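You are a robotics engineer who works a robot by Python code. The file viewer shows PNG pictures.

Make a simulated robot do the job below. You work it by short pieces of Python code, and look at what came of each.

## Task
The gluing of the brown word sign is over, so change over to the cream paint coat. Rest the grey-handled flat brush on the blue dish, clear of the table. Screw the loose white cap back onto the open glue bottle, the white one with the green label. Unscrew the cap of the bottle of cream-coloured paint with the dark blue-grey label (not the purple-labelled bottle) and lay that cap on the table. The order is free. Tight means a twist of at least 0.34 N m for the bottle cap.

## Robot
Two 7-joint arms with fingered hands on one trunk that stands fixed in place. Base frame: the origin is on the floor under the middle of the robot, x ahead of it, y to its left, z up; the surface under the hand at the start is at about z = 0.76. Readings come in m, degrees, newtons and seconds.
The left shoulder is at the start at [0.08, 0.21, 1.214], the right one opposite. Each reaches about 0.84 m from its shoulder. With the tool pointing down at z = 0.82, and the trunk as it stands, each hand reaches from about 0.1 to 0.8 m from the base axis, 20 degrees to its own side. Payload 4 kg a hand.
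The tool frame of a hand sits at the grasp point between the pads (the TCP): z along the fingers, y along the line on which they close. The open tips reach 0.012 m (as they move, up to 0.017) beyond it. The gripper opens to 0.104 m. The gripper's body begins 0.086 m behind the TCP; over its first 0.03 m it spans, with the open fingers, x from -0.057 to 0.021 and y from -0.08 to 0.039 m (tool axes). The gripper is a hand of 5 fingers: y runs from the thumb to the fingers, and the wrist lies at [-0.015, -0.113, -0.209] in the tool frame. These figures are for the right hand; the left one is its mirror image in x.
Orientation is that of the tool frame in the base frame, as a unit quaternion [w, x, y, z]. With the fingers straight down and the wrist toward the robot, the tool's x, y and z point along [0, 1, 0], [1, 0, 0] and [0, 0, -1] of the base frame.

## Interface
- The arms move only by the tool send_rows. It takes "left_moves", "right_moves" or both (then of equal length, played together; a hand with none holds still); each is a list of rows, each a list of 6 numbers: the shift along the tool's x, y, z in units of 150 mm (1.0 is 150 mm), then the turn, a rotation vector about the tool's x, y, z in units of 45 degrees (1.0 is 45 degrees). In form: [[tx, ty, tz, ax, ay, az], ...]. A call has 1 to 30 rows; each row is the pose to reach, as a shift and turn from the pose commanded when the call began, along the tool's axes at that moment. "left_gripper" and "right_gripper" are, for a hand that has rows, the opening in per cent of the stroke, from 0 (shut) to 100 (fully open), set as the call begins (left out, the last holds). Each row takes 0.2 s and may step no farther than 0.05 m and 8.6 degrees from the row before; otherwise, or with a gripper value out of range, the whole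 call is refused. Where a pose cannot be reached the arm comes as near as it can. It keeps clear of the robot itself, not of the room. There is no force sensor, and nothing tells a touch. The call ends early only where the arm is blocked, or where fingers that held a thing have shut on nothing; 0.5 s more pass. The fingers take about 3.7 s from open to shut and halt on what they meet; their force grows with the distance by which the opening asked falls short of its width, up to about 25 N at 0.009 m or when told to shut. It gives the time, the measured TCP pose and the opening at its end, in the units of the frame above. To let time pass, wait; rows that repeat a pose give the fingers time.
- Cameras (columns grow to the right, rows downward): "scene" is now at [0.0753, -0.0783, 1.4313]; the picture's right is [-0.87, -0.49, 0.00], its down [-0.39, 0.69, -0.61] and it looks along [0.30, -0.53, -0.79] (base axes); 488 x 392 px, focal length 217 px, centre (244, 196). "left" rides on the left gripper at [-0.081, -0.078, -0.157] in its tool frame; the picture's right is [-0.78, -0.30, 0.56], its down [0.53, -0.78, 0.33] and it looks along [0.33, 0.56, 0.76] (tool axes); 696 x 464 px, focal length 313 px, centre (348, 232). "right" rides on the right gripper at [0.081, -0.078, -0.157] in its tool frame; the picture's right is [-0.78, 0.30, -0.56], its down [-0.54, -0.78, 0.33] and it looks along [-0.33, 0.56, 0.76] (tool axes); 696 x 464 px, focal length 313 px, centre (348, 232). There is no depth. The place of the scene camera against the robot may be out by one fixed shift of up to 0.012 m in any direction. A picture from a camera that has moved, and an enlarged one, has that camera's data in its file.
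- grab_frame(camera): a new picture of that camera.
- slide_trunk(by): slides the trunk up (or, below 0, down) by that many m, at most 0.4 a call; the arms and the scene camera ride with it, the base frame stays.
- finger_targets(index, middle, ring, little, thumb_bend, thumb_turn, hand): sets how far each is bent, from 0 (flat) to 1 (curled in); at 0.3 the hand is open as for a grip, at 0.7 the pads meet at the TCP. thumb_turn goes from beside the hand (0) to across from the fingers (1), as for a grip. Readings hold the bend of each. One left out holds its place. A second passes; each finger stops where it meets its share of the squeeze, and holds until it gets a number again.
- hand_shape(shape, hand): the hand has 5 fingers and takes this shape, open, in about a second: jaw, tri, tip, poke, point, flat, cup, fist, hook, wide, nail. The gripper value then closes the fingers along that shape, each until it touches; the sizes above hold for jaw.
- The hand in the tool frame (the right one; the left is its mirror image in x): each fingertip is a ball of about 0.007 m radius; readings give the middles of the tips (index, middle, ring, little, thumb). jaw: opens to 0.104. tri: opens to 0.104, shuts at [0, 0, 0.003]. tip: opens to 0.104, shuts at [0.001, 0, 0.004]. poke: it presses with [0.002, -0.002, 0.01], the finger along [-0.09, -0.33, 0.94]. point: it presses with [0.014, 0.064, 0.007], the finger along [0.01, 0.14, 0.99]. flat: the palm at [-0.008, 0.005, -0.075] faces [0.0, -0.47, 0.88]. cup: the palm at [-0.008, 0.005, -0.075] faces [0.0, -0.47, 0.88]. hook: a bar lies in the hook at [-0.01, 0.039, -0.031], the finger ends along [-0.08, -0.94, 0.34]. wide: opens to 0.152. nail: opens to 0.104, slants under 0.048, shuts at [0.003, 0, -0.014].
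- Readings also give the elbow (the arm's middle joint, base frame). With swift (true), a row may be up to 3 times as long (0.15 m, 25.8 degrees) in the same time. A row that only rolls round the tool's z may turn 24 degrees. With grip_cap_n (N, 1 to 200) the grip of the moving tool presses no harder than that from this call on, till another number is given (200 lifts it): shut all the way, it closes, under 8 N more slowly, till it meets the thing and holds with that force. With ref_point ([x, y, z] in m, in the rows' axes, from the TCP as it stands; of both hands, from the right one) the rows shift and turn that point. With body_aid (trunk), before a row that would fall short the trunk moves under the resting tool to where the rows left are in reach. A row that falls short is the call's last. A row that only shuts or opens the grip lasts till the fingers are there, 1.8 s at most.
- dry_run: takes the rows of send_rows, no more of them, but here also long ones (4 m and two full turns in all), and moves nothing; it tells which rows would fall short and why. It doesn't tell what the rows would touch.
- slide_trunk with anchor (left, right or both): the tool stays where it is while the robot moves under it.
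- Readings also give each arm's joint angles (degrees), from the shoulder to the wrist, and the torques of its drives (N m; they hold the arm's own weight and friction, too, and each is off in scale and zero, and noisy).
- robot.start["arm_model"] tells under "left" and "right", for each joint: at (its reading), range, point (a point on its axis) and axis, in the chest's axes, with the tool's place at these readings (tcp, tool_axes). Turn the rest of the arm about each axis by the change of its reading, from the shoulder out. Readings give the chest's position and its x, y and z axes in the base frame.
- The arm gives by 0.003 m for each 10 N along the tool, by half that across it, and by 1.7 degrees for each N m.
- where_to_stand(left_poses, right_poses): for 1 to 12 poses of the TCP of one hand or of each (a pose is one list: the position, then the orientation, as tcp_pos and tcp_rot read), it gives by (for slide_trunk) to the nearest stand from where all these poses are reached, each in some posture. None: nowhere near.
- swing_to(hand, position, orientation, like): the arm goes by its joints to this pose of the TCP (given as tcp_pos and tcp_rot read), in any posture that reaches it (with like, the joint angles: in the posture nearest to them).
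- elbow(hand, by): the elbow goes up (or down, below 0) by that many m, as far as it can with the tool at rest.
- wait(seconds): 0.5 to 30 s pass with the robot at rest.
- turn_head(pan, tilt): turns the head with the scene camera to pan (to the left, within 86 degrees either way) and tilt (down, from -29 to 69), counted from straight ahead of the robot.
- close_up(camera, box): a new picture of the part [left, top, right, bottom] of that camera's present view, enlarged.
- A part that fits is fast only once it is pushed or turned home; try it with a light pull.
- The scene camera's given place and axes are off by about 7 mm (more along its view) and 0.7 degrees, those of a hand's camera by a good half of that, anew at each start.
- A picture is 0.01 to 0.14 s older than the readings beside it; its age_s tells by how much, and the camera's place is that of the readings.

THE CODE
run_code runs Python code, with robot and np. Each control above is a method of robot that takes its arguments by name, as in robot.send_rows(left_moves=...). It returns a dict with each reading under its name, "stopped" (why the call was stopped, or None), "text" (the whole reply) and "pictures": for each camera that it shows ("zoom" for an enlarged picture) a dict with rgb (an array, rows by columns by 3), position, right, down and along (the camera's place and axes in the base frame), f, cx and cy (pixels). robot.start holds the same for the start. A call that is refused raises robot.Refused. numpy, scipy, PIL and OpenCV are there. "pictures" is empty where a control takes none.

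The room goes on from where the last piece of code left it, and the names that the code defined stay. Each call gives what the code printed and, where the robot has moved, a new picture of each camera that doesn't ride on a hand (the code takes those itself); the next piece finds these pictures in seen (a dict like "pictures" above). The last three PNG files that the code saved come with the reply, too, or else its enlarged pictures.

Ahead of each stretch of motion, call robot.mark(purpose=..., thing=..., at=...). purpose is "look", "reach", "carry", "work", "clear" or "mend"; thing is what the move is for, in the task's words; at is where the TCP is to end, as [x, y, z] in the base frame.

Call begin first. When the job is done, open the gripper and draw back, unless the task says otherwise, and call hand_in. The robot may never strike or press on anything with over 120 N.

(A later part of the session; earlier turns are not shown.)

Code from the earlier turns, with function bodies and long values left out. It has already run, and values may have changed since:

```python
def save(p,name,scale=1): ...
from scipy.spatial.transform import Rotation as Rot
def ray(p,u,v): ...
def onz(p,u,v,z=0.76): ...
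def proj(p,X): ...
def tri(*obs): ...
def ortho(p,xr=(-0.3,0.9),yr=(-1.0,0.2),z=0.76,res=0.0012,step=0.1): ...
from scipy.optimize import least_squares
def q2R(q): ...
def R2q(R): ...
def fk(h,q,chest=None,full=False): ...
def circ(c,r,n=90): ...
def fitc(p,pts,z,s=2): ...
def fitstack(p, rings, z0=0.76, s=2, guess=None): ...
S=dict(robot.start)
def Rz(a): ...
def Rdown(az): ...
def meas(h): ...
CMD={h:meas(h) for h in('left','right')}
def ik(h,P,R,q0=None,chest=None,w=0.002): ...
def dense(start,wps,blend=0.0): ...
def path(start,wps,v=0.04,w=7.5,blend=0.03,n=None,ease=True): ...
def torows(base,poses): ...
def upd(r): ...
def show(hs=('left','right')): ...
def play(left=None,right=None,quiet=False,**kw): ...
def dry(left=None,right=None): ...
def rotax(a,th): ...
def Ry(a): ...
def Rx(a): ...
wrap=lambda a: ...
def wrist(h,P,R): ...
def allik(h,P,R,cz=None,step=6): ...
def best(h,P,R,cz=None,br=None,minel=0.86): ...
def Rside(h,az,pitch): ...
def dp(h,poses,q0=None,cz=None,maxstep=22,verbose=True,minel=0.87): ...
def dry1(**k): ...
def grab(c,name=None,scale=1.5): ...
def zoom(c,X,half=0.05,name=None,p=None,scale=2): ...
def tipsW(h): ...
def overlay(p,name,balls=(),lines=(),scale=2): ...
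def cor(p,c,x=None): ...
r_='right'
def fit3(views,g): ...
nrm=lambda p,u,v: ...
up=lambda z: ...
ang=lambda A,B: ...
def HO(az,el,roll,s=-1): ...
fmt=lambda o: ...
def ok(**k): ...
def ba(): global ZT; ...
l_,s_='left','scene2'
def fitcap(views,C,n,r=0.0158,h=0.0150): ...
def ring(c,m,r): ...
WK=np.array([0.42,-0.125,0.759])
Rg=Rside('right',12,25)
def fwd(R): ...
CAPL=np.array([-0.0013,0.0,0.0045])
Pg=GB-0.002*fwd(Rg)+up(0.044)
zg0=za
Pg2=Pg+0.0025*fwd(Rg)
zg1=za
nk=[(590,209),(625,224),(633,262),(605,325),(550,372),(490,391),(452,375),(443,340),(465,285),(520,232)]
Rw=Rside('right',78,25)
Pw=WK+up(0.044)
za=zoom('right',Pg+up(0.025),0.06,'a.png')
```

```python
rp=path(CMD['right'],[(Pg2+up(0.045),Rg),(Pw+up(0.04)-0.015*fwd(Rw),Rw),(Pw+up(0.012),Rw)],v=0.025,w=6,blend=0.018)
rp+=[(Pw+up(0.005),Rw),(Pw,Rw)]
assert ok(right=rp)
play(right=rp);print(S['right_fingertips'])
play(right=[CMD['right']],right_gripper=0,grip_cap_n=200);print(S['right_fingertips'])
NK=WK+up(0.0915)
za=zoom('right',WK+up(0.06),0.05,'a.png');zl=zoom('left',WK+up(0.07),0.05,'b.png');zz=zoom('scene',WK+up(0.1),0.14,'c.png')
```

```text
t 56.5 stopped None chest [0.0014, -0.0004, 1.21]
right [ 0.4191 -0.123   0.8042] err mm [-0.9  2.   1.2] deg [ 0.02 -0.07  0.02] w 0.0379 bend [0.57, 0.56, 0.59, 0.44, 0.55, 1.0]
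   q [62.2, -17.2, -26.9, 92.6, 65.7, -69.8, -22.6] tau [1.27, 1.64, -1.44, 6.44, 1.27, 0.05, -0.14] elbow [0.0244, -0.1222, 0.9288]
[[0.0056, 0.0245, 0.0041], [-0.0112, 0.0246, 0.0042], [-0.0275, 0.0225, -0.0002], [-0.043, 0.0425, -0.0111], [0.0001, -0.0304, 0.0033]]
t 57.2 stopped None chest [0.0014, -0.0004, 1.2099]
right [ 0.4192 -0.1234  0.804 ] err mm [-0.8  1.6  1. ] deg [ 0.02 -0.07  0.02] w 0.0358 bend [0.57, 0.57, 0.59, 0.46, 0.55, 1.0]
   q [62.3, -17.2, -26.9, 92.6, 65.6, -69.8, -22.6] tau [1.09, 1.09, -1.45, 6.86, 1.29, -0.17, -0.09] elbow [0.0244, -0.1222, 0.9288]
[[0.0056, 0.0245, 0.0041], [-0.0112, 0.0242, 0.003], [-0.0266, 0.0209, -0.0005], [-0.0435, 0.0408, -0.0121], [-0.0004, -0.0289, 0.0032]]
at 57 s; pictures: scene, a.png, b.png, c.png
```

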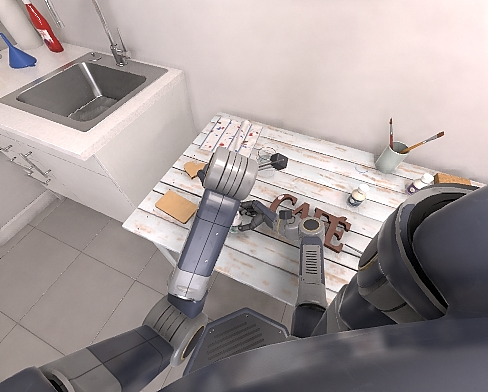

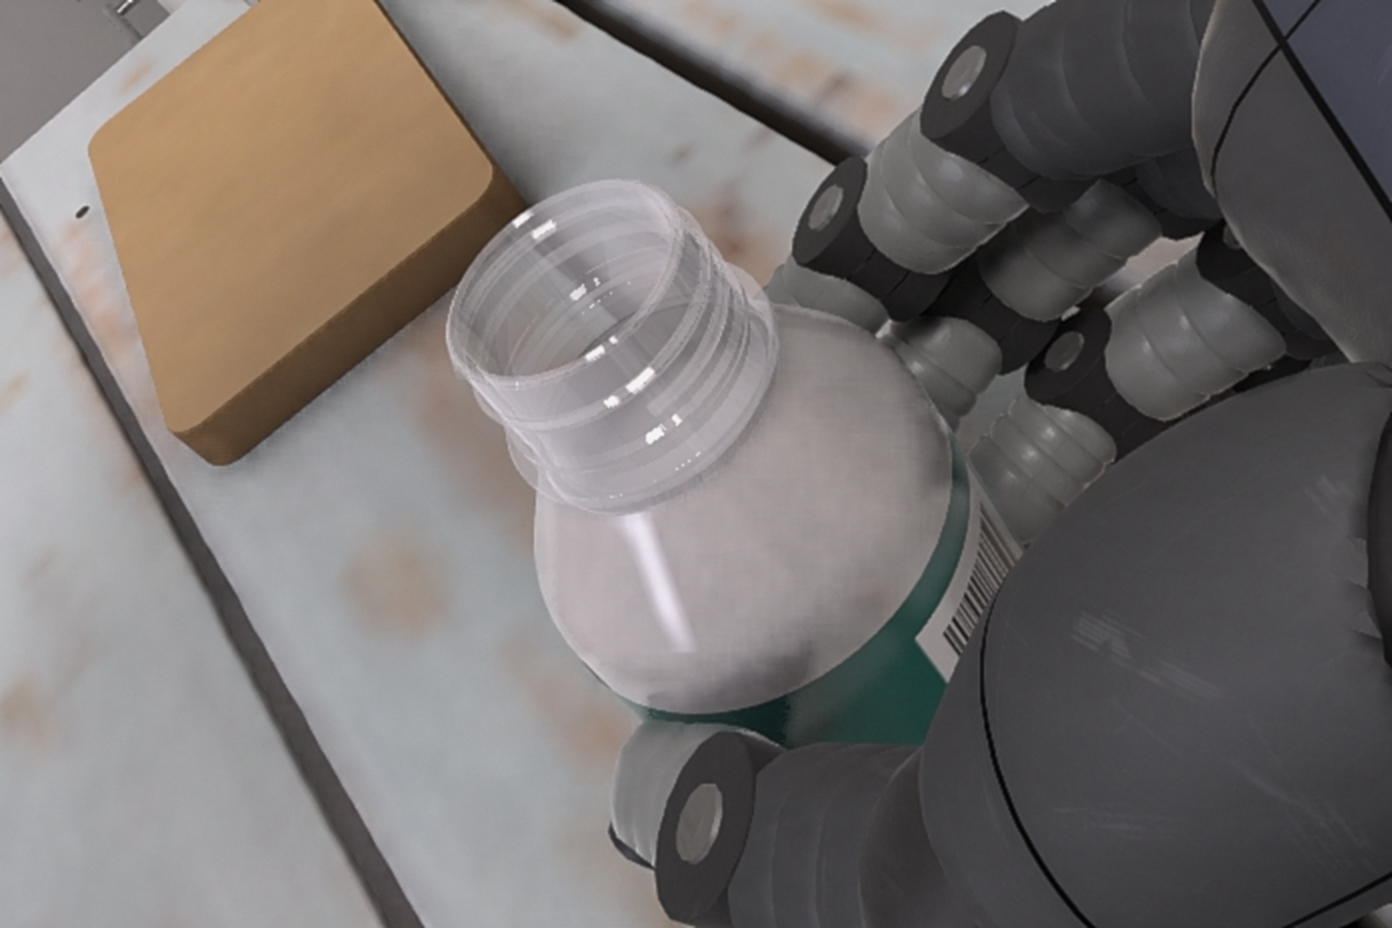

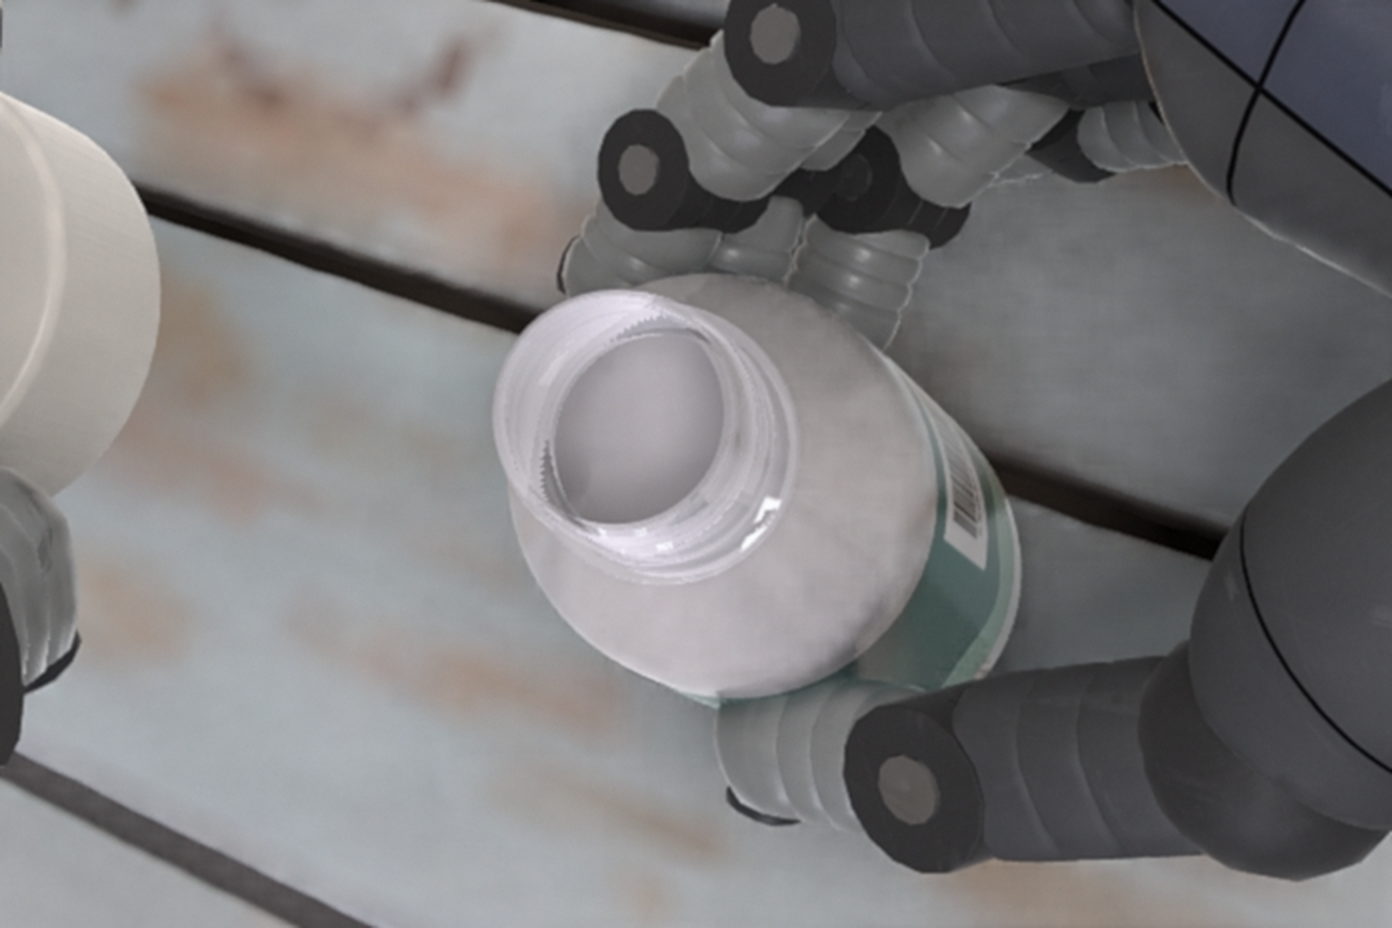

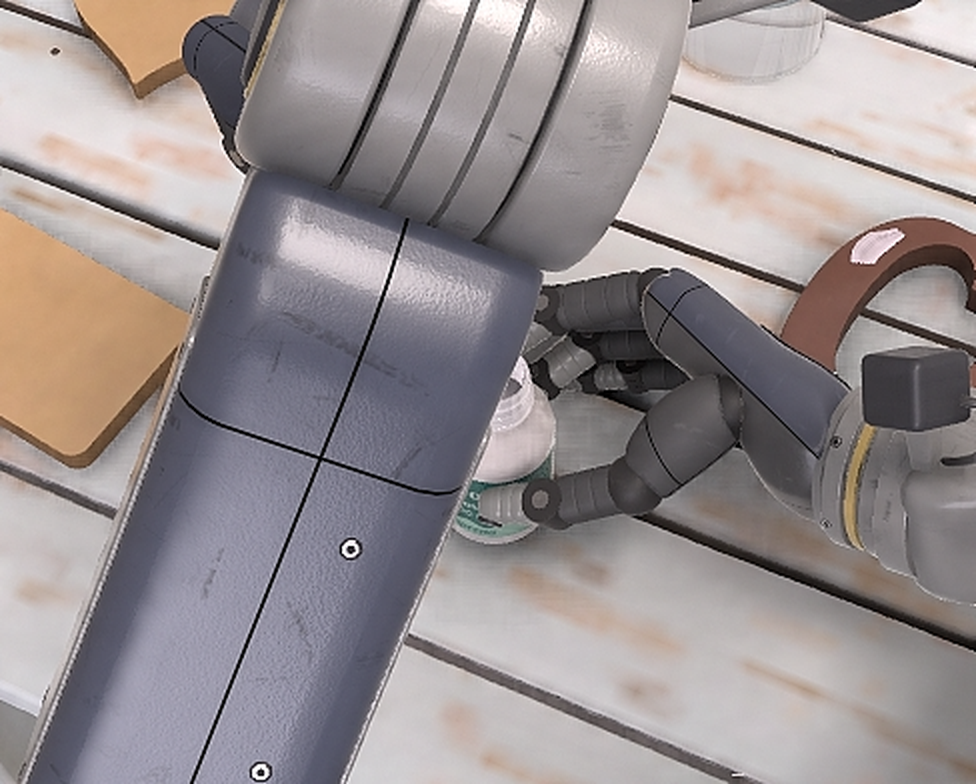

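```python
def fitaxis(views,C,fixz=None,rings={'n':(0,0.0123),'l':(-0.0415,0.0233),'b':(-0.0903,0.0232)}):
    def un(x):
        m=np.array([x[3],x[4],1]);return x[:3],m/np.linalg.norm(m)
    def f(x):
        c,m=un(x);out=[0 if fixz is None else (c[2]-fixz)*5,x[5]*0.3]
        for p,pts,k in views:
            cc=c+m*(rings[k][0]+(x[5] if k=='l' else 0))
            for u,v in pts:
                o,d=ray(p,u/2,v/2);X=o+d*((cc-o)@m)/(d@m);out.append(np.linalg.norm(X-cc)-rings[k][1])
        return np.array(out)*1000
    q=least_squares(f,np.r_[C,0,0,0],x_scale=[.001]*3+[.05]*2+[.001]);c,m=un(q.x);print(c,'tilt deg',np.degrees(m[:2]).round(1),'res',np.abs(q.fun).max().round(2),q.x[5].round(4));return c,m
nR=[(620,180),(665,196),(680,235),(655,295),(590,350),(510,378),(462,368),(446,330),(470,265),(540,205)]
lR=[(950,440),(952,490),(925,570),(860,655),(780,699),(700,713),(640,705)]
nL=[(620,289),(690,310),(728,370),(726,440),(680,510),(600,538),(530,510),(495,440),(500,375),(550,312)]
lL=[(915,390),(937,470),(930,560),(890,630),(835,674),(720,700)]
bL=[(1005,485),(1022,560),(1012,630),(988,675)]
vR=[(cor(za,r_),nR,'n'),(cor(za,r_),lR,'l')];vL=[(cor(zl,l_),nL,'n'),(cor(zl,l_),lL,'l'),(cor(zl,l_),bL,'b')]
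for v in(vR,vL): fitaxis(v,NK);fitaxis(v,NK,0.8503)
cN,mN=fitaxis(vR+vL,NK)
print(onz(cor(zl,l_),780/2,740/2,tipsW('right')[4][2]),tipsW('right')[4])
```

```text
[ 0.4186 -0.1226  0.8493] tilt deg [ 2.1 -2.2] res 0.36 0.0004
[ 0.4176 -0.1235  0.8503] tilt deg [ 2.3 -2.1] res 0.43 0.0013
[ 0.4179 -0.1258  0.853 ] tilt deg [ 0.4 -2.4] res 0.62 0.0003
[ 0.4187 -0.1252  0.8503] tilt deg [ 0.6 -2.2] res 0.75 -0.0002
[ 0.4179 -0.1244  0.8505] tilt deg [ 0.7 -2.1] res 1.84 0.0008
[ 0.3926 -0.1146  0.8023] [ 0.3915 -0.1147  0.8023]
at 57 s; pictures: none, as the robot has not moved
```

```python
mB=np.array([np.radians(1.2),np.radians(-2.1),1]);mB/=np.linalg.norm(mB)
Rfix=Rot.align_vectors([[0,0,1]],[mB])[0].as_matrix()
pr_,rr_=meas('right');NK=pr_+Rfix@(cN-pr_)-up(0.001)
Pw2=CMD['right'][0]-up(0.002);Rw2=Rfix@CMD['right'][1]
def Lpose(az,zc,c=None,off=np.zeros(3)):
    c=NK if c is None else c
    R=Rdown(az);return np.array([c[0],c[1],zc])-R@CAPL+off,R
robot.mark(purpose='carry',thing='loose white cap',at=[float(NK[0]),float(NK[1]),0.854])
lp=path(CMD['left'],[Lpose(18,0.89),Lpose(18,0.866)],v=0.02,w=5,blend=0.012);rp=path(CMD['right'],[(Pw2,Rw2)],n=3)
assert ok(left=lp,right=rp)
play(left=lp,right=rp);print(NK)
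za=zoom('right',NK-up(0.012),0.045,'a.png');zl=zoom('left',NK-up(0.015),0.04,'b.png');zz=zoom('scene',WK+[-0.05,-0.06,0.19],0.11,'c.png')
```

```text
t 58.9 stopped None chest [0.0013, -0.0013, 1.2089]
left [ 0.415  -0.1204  0.8713] err mm [-1.5  1.   0.8] deg [-0.07 -0.09 -0.02] w 0.0239 bend [0.61, 0.62, 1.0, 1.0, 0.59, 1.0]
   q [-60.1, 32.8, 3.5, 80.2, -38.1, -99.1, 64.0] tau [0.57, 10.2, -0.31, 4.75, -0.54, 0.46, -0.09] elbow [0.1517, 0.0834, 0.9464]
right [ 0.4183 -0.1246  0.8037] err mm [-1.7  0.4  2.7] deg [ 0.23 -0.07  0.1 ] w 0.0346 bend [0.57, 0.57, 0.6, 0.45, 0.55, 1.0]
   q [62.0, -17.8, -26.7, 93.1, 65.3, -69.1, -24.8] tau [1.47, 1.23, -0.92, 5.51, 0.39, 0.23, -0.21] elbow [0.0217, -0.119, 0.9302]
[ 0.4169 -0.1227  0.8495]
at 59 s; pictures: scene, a.png, b.png, c.png
```

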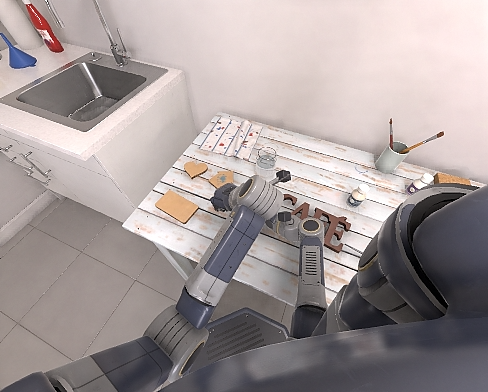

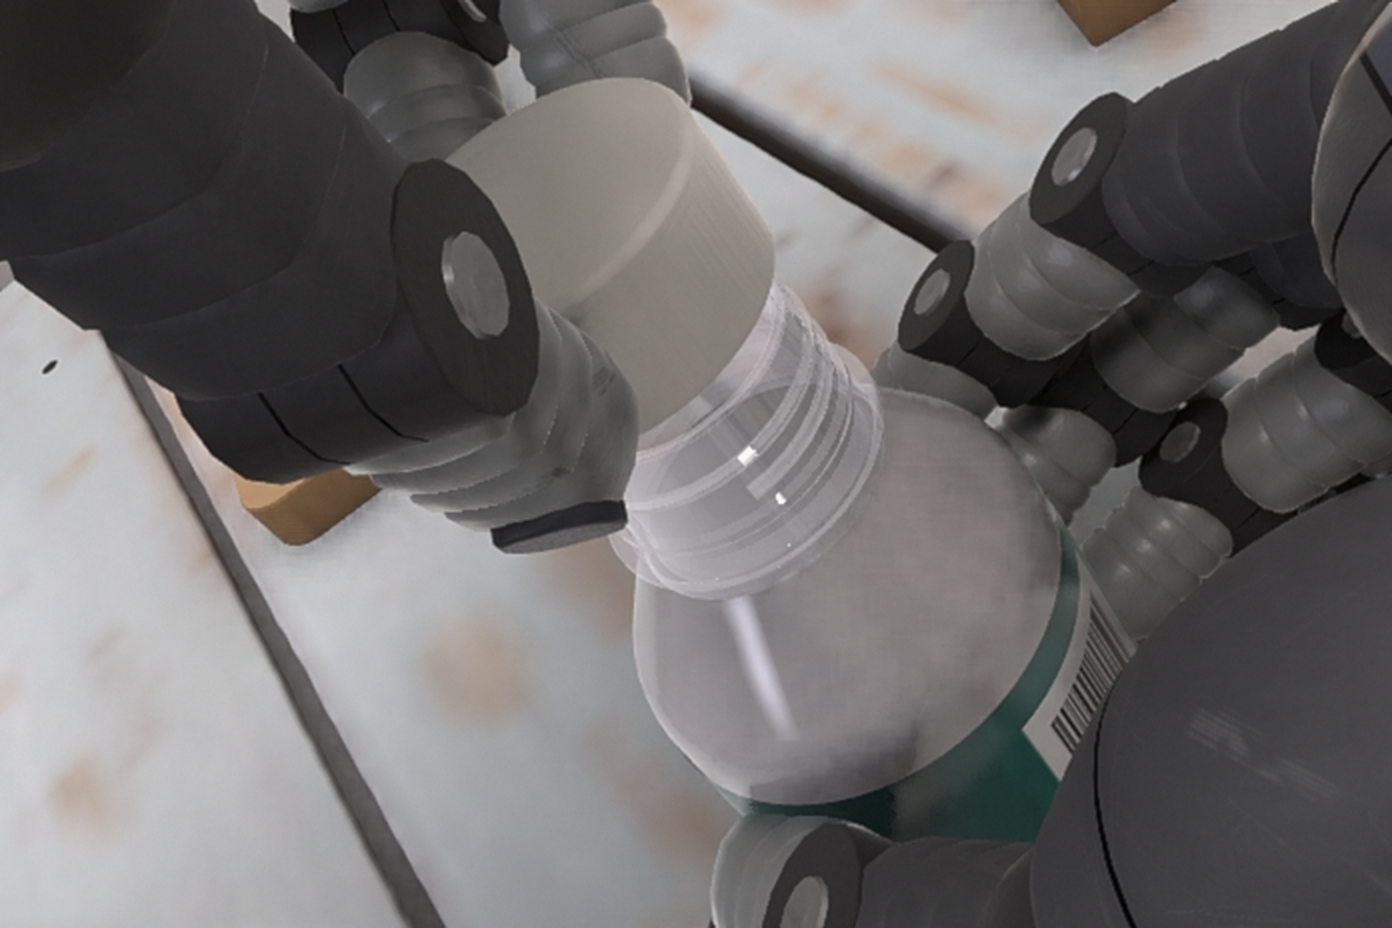

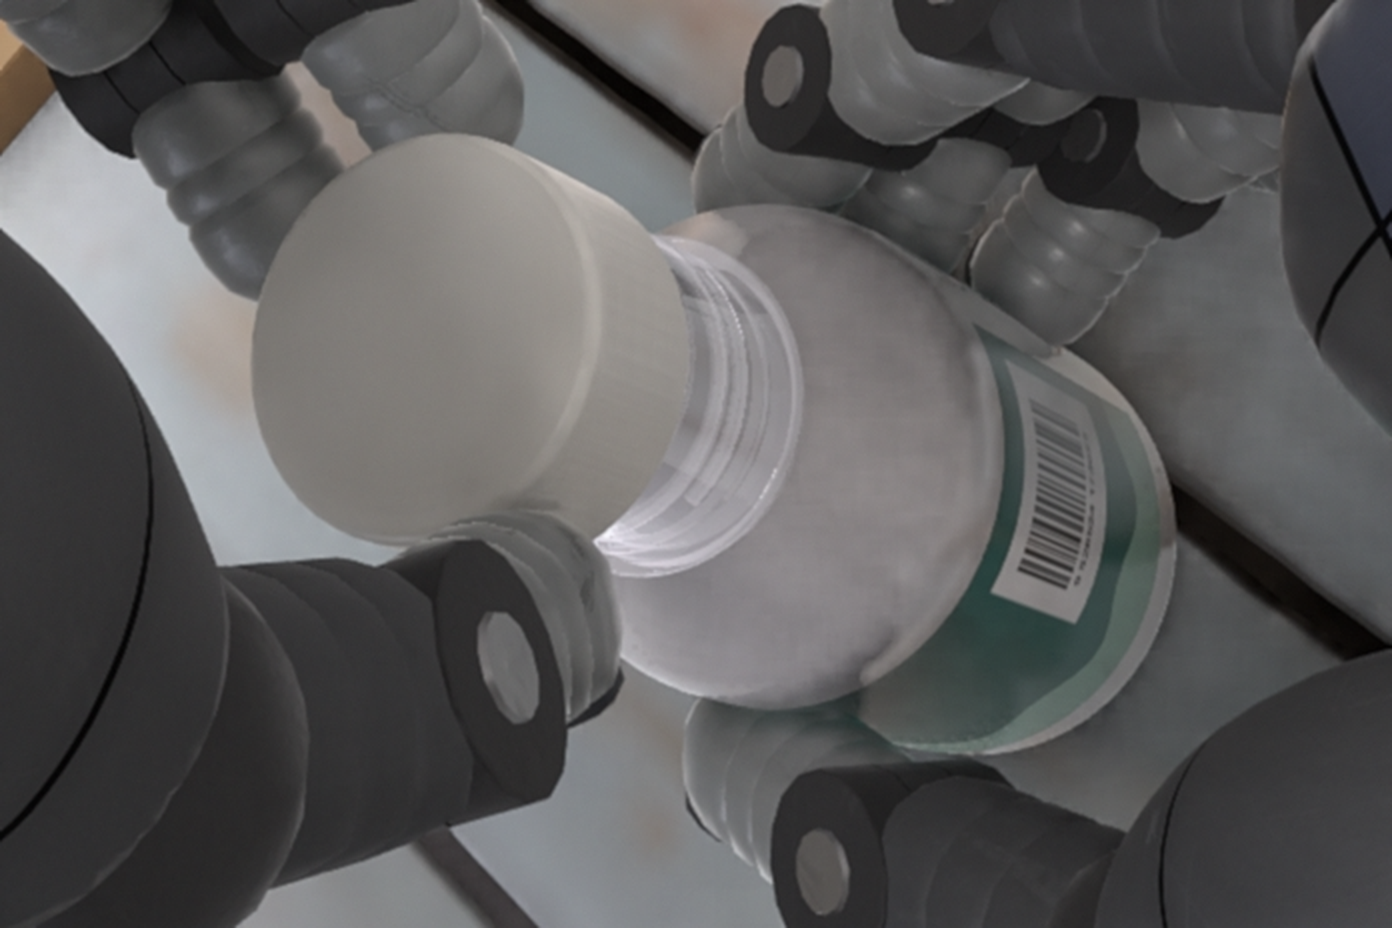

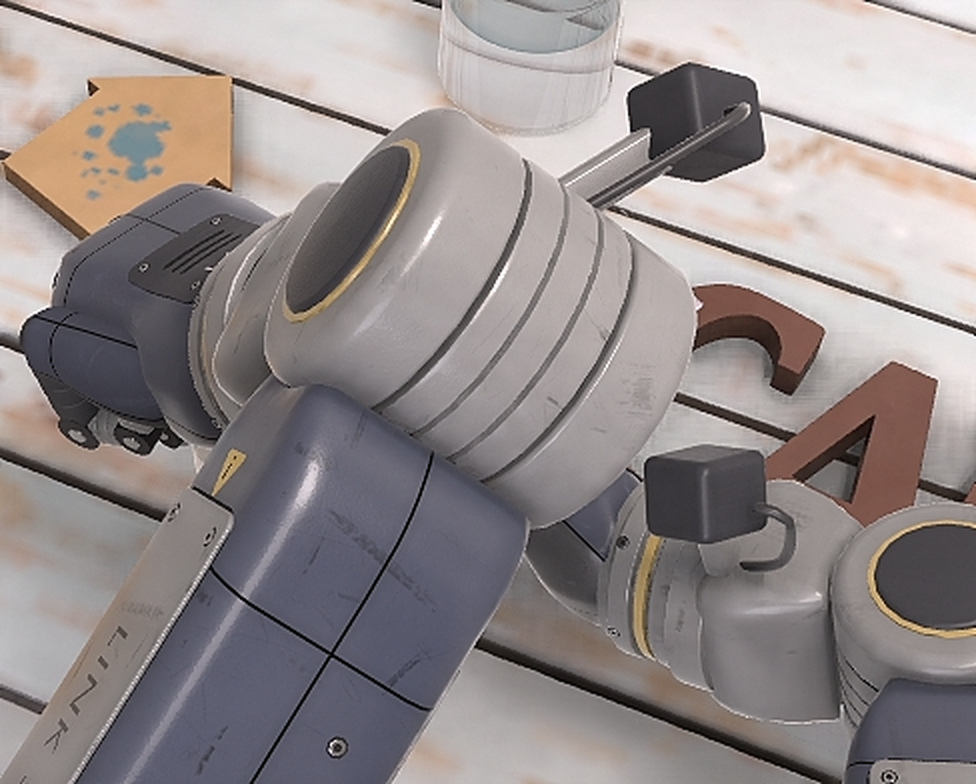

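```python
cR,cL=cor(za,r_),cor(zl,l_)
fR=[(860,362),(884,415),(865,490),(810,558),(735,597),(670,593),(625,565)]
fL=[(700,243),(760,283),(797,350),(803,410),(780,490),(720,555),(650,577)]
lR=[(1058,520),(1061,570),(1030,655),(960,740),(870,790),(790,805),(735,795)]
lL=[(975,325),(1002,410),(1000,500),(965,595),(910,658),(860,690)]
bL=[(1135,412),(1170,485),(1175,560),(1145,655),(1080,725),(1010,753)]
ctR=[(450,157),(530,103),(610,78),(670,88)];crR=[(774,270),(755,330),(705,392),(645,433)]
ctL=[(450,133),(380,152),(300,215),(258,305),(252,380),(280,475),(340,531),(390,544)];crL=[(660,248),(686,310),(688,390),(660,465),(610,528)]
print('bead',fit3([(cR,fR),(cL,fL)],[*NK[:2],0.834,0.014]))
print('label',fit3([(cR,lR),(cL,lL)],[*NK[:2],0.81,0.023]))
print('base',fitc(cL,bL,0.7605))
print('cap',fitcap([(cR,ctR,1),(cR,crR,-1),(cL,ctL,1),(cL,crL,-1)],NK+up(0.016),[0,0,1.],r=0.0155))
p,r=meas('left');cc=p+r@CAPL;print('kin',cc)
for n,c_,f_,l1,ct_,cr_ in(('R',cR,fR,lR,ctR,crR),('L',cL,fL,lL,ctL,crL)):
    P=np.array([onz(c_,u/2,v/2,cc[2]+0.0072)[:2] for u,v in ct_]+[onz(c_,u/2,v/2,cc[2]-0.0075)[:2] for u,v in cr_])
    q=least_squares(lambda x:np.linalg.norm(P-x[:2],axis=1)-x[2],[*P.mean(0),.015]).x
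    print(n,'cap',q,'bead',fitc(c_,f_,0.834)[0],'label',fitc(c_,l1,0.809)[0])
```

```text
bead (array([ 0.4207, -0.1177,  0.8283,  0.0155]), np.float64(0.0004231532312040584))
label (array([ 0.4206, -0.1177,  0.8054,  0.0247]), np.float64(0.00029597553208490085))
base (array([ 0.4189, -0.1205,  0.023 ]), np.float64(9.872386134965327e-05))
r,h [0.0156 0.015 ] max res mm 0.55
cap (array([ 0.4181, -0.1196,  0.8613]), array([-0.0159, -0.0262,  0.9995]))
kin [ 0.4154 -0.1216  0.8668]
R cap [ 0.411  -0.1247  0.0145] bead [ 0.4155 -0.1218  0.0147] label [ 0.4176 -0.1199  0.0239]
L cap [ 0.4164 -0.123   0.0153] bead [ 0.419  -0.1211  0.0147] label [ 0.4194 -0.1204  0.0235]
at 59 s; pictures: none, as the robot has not moved
```

```python
P0,RL0=CMD['left'];P1=P0+[0.0026,0.002,-0.003]
play(left=[(P1,RL0)]+[(P1-up(d),RL0) for d in(0.004,0.008,0.011,0.014)]);show(['right'])
za=zoom('right',NK-up(0.012),0.045,'a.png');zl=zoom('left',NK-up(0.015),0.04,'b.png')
```

```text
t 60.4 stopped None chest [0.0011, -0.0003, 1.2087]
left [ 0.4172 -0.1207  0.8567] err mm [-1.9 -1.3  3.2] deg [-0.29 -0.21 -0.34] w 0.0235 bend [0.61, 0.63, 1.0, 1.0, 0.59, 1.0]
   q [-59.7, 31.6, 3.7, 78.9, -37.6, -96.7, 65.2] tau [2.09, 8.78, 0.67, 3.45, -0.75, 0.12, -0.16] elbow [0.1498, 0.0864, 0.9456]
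t 60.4 stopped None chest [0.0011, -0.0003, 1.2087]
right [ 0.4184 -0.1246  0.8037] err mm [-1.6  0.4  2.7] deg [ 0.23 -0.07  0.1 ] w 0.0341 bend [0.56, 0.57, 0.59, 0.45, 0.55, 1.0]
   q [62.0, -17.7, -26.8, 93.0, 65.3, -69.0, -24.7] tau [1.45, 1.42, -0.8, 5.54, 0.25, -0.04, -0.2] elbow [0.0241, -0.1183, 0.9283]
at 60 s; pictures: scene, a.png, b.png
```

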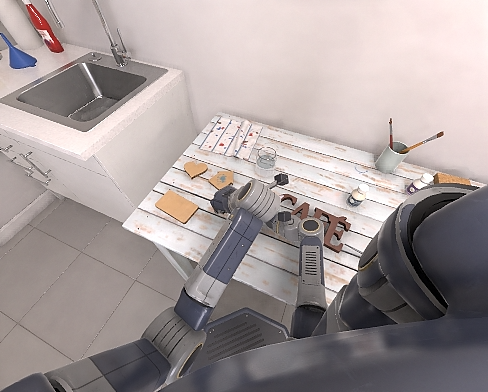

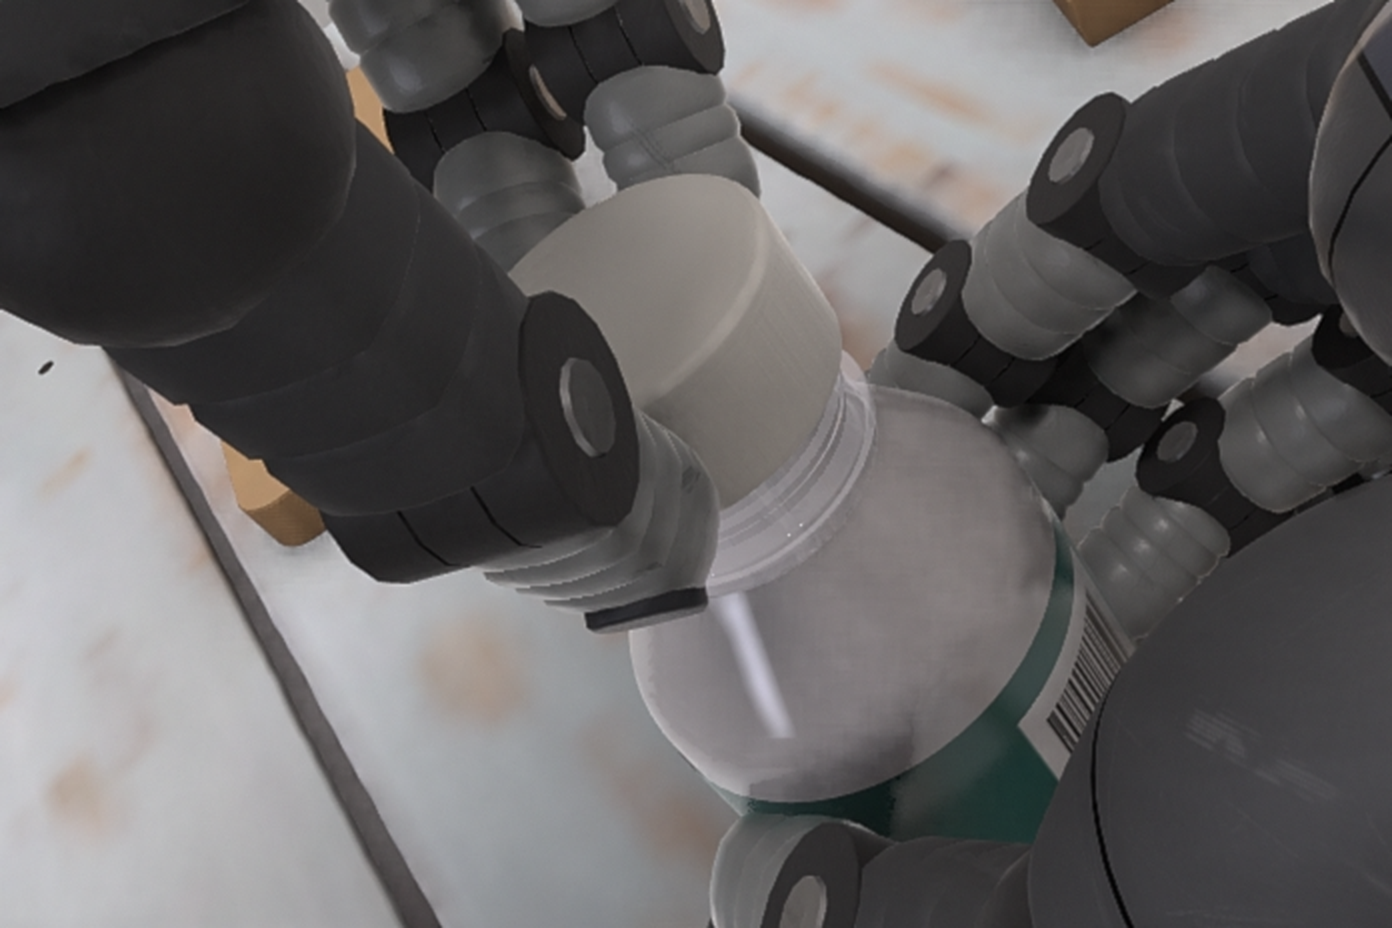

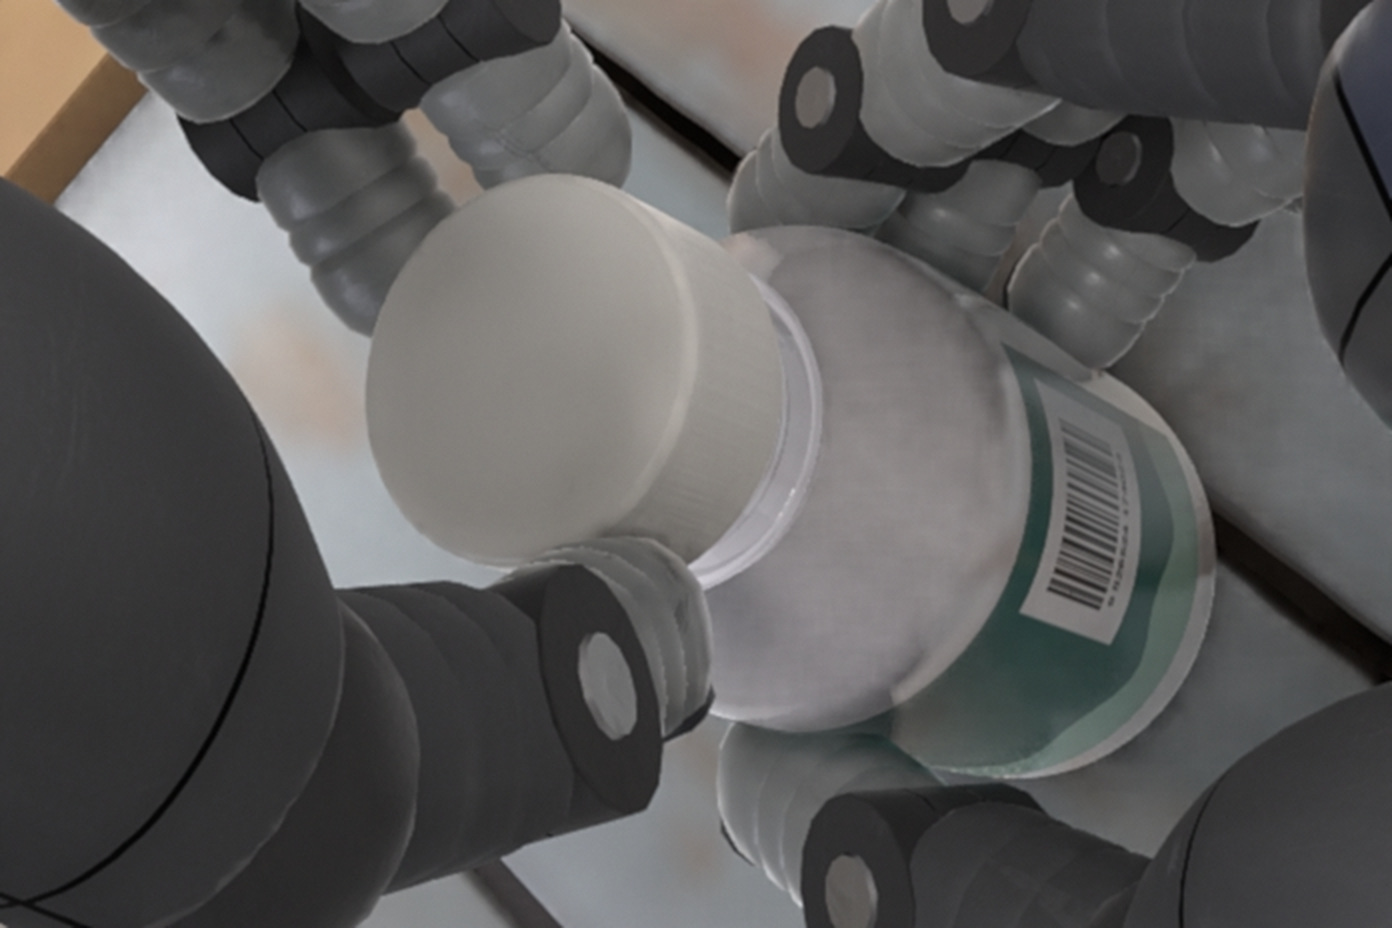

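```python
p,r=meas('left');AX=p+r@CAPL;print(AX);OFF=np.array([0.0013,-0.0006,0])
def stroke(a0,a1,z0,z1,step=8.3):
    n=int(np.ceil(abs(a1-a0)/step))+1;w=np.ones(n);w[0]=w[-1]=.5;s=np.cumsum(w)/w.sum()
    return [Lpose(a0+(a1-a0)*t,z0+(z1-z0)*t,AX,OFF) for t in s]
robot.mark(purpose='work',thing='white cap of the glue bottle',at=[float(x) for x in p])
lp=stroke(18,-142,AX[2]-0.003,AX[2]-0.0042);assert ok(left=lp)
play(left=lp);show(['right']);p,r=meas('left');print(p+r@CAPL,S['left_fingertips'])
za=zoom('right',NK-up(0.012),0.045,'a.png');zl=zoom('left',NK-up(0.015),0.04,'b.png')
```

```text
[ 0.4176 -0.122   0.8522]
t 65.0 stopped None chest [0.0025, 0.0002, 1.2085]
left [ 0.4185 -0.1248  0.8563] err mm [-1.2 -1.2  3.8] deg [-0.52  0.25  0.15] w 0.0251 bend [0.6, 0.63, 1.0, 1.0, 0.59, 1.0]
   q [-29.8, 51.0, -5.5, 47.0, 41.7, -107.0, -99.7] tau [1.72, 12.66, 1.02, 3.84, -0.05, -0.29, -0.19] elbow [0.2715, 0.106, 1.0038]
t 65.0 stopped None chest [0.0025, 0.0002, 1.2085]
right [ 0.4185 -0.1241  0.8038] err mm [-1.5  0.9  2.8] deg [ 0.06 -0.01  0.03] w 0.0341 bend [0.57, 0.57, 0.59, 0.45, 0.55, 1.0]
   q [61.9, -17.9, -26.7, 93.4, 65.1, -69.1, -24.5] tau [1.59, 1.33, -0.52, 5.43, 0.2, 0.16, -0.29] elbow [0.0201, -0.117, 0.9273]
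[ 0.4177 -0.1238  0.8518] [[-0.0093, 0.0184, 0.0041], [0.0095, 0.0167, 0.0033], [0.0253, -0.0042, -0.066], [0.037, -0.0058, -0.0702], [-0.0003, -0.0212, 0.0018]]
at 65 s; pictures: scene, a.png, b.png
```

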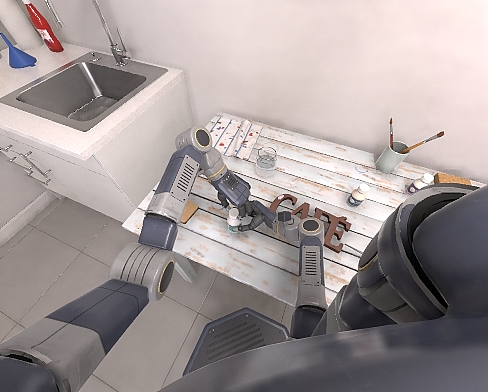

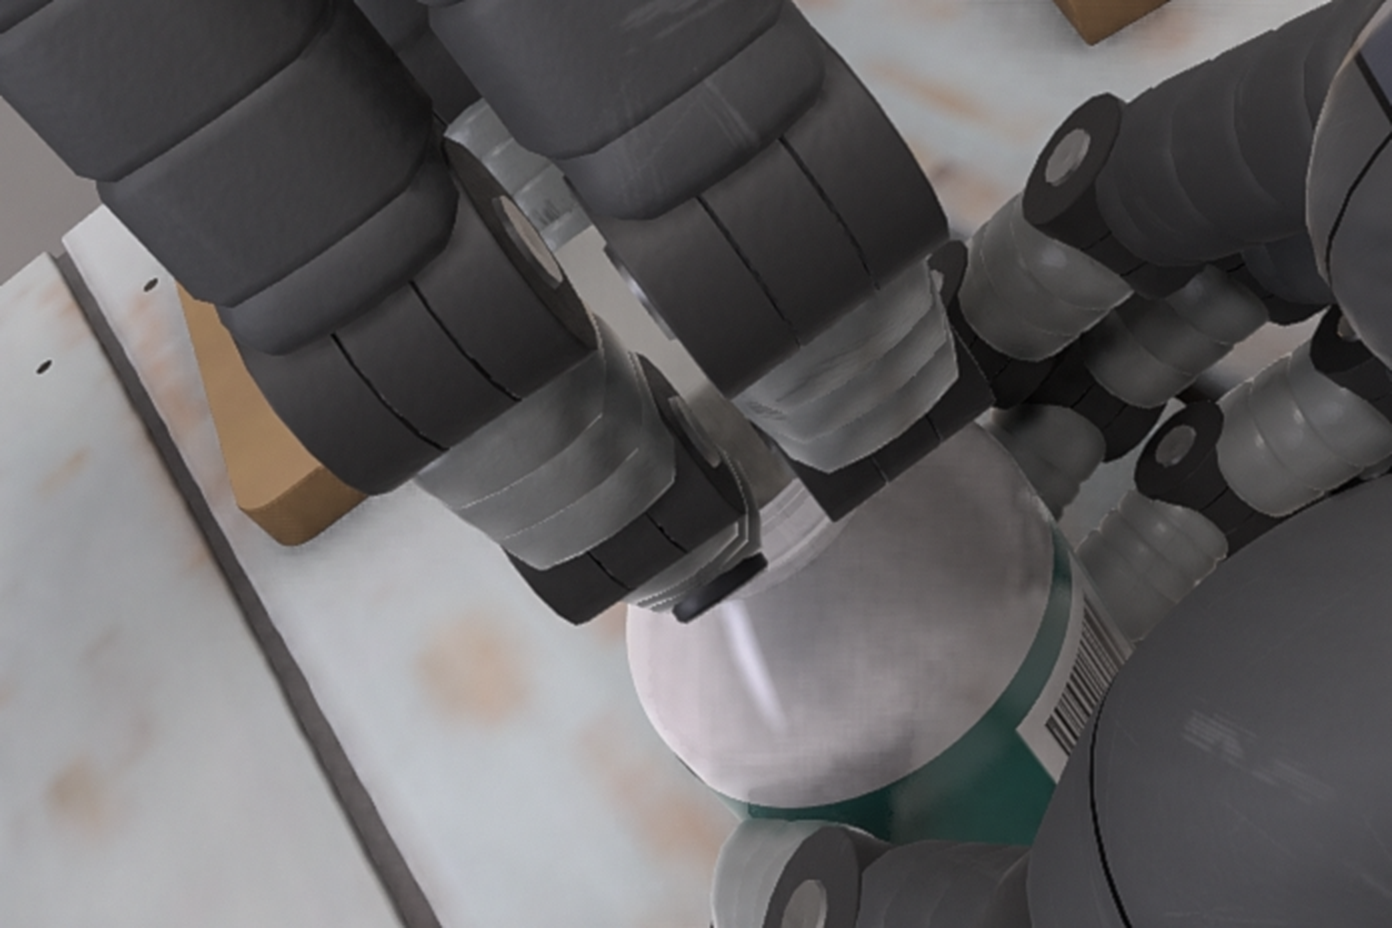

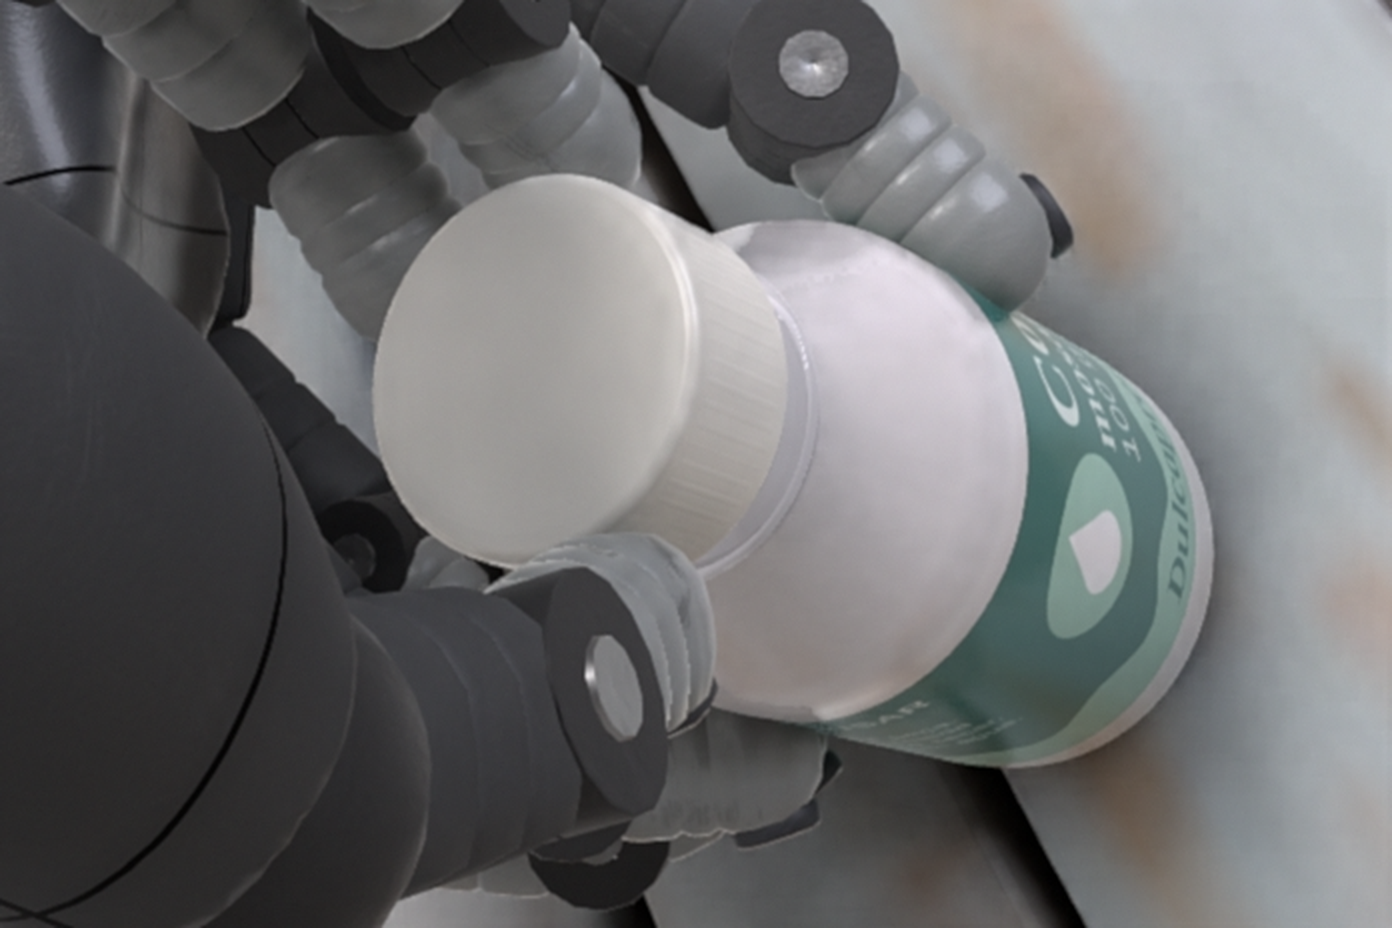

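```python
def rollback(a0,a1,step=18):
    P=CMD['left'][0];n=int(np.ceil(abs(a1-a0)/step))+1;w=np.ones(n);w[0]=w[-1]=.5
    return [(P,Rdown(a0+(a1-a0)*t)) for t in np.cumsum(w)/w.sum()]
AX[:2]=[0.4177,-0.1228]
play(left=[(np.array([AX[0],AX[1],0.854])+OFF,Rdown(-142))]*2,left_gripper=43)
assert S['left_width']>0.037
lp=rollback(-142,18);assert ok(left=lp)
play(left=lp)
za=zoom('right',NK-up(0.012),0.045,'a.png');zl=zoom('left',NK-up(0.015),0.04,'b.png')
```

```text
t 65.8 stopped None chest [0.0028, 0.0004, 1.2085]
left [ 0.4162 -0.1217  0.8547] err mm [-2.8  1.7  0.7] deg [-0.31  0.41  0.05] w 0.033 bend [0.57, 0.59, 1.0, 1.0, 0.57, 1.0]
   q [-29.8, 50.8, -5.6, 47.4, 41.5, -107.2, -99.6] tau [0.55, 13.04, 0.62, 5.02, 0.71, -0.24, -0.11] elbow [0.2707, 0.104, 1.0009]
Traceback (most recent call last):
  File "code53", line 7, in <module>
    assert S['left_width']>0.037
           ^^^^^^^^^^^^^^^^^^^^^
AssertionError
at 66 s; pictures: scene
```

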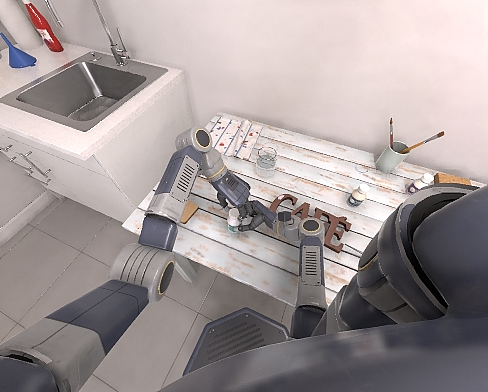

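```python
zl=zoom('left',NK-up(0.005),0.05,'b.png');zz=zoom('scene',NK-up(0.02),0.06,'c.png')
```

```text
at 66 s; pictures: b.png, c.png
```

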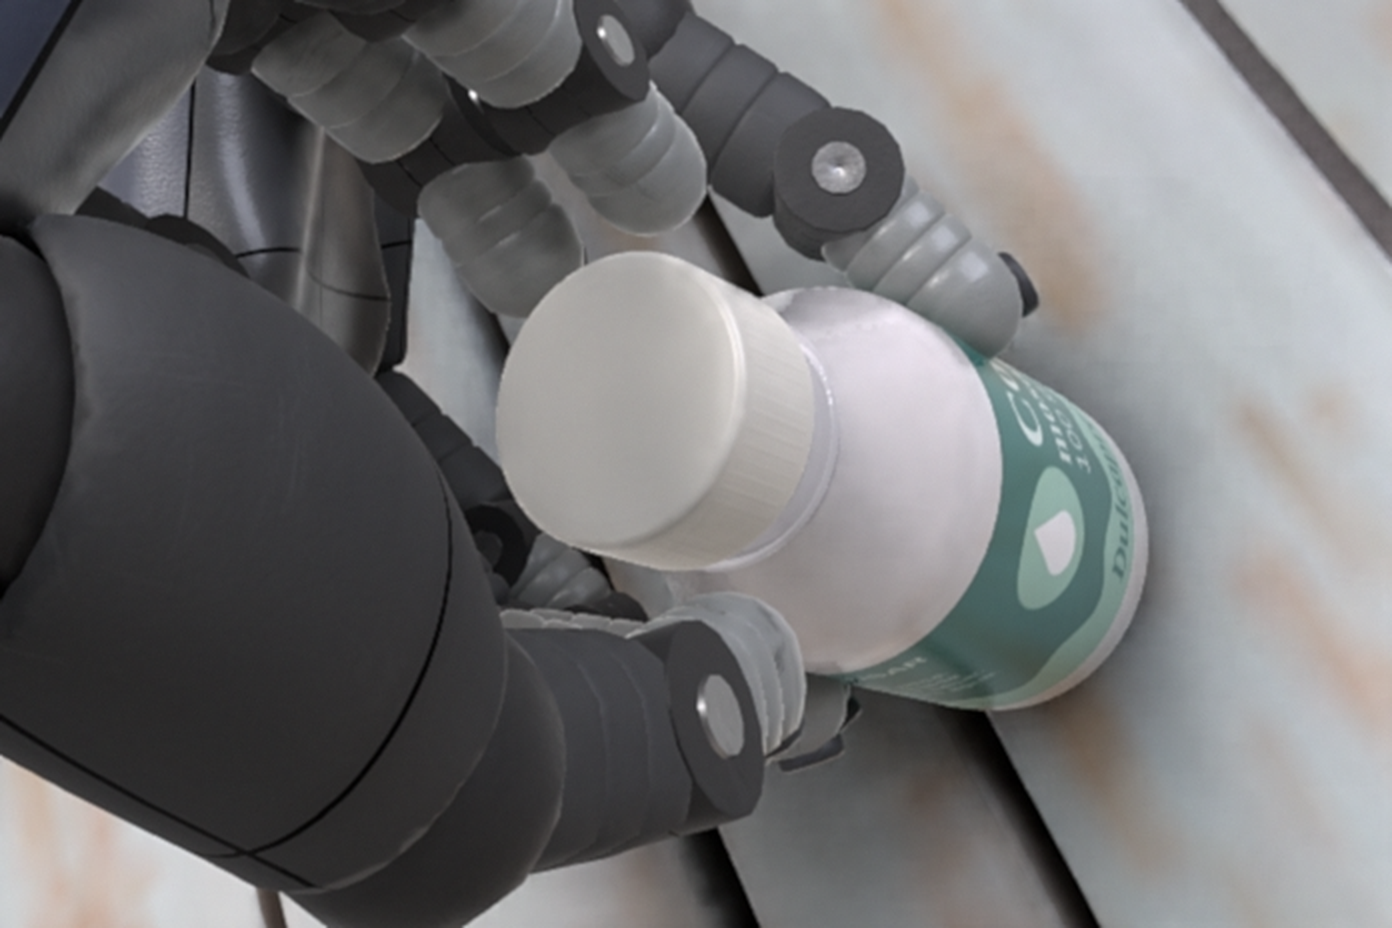

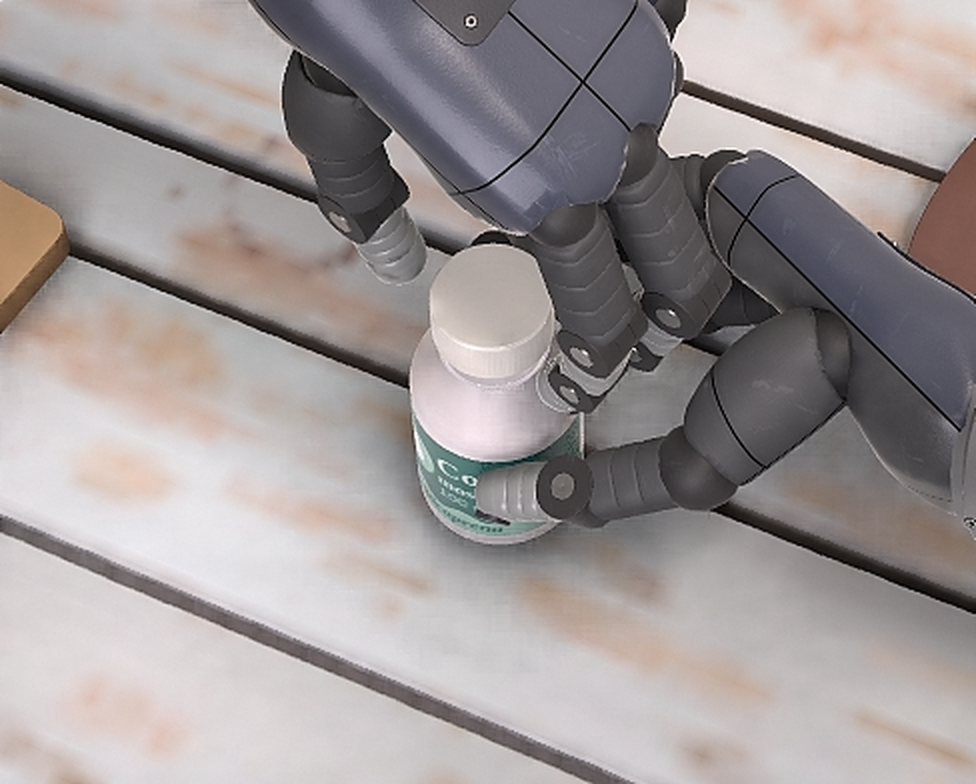

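```python
lp=rollback(-142,18,16);assert ok(left=lp)
play(left=lp)
zA1=zoom('right',NK-up(0.012),0.045,'a.png');zl=zoom('left',NK-up(0.015),0.04,'b.png')
```

```text
t 68.5 stopped None chest [0.0022, 0.0001, 1.209]
left [ 0.4178 -0.122   0.8549] err mm [-1.2  1.4  0.9] deg [-0.04 -0.25 -0.02] w 0.0453 bend [0.52, 0.52, 0.95, 0.96, 0.51, 1.0]
   q [-59.8, 31.9, 3.0, 78.0, -37.7, -96.7, 66.2] tau [0.43, 11.15, -0.39, 4.59, -0.65, 0.25, -0.07] elbow [0.151, 0.0907, 0.943]
at 68 s; pictures: scene, a.png, b.png
```

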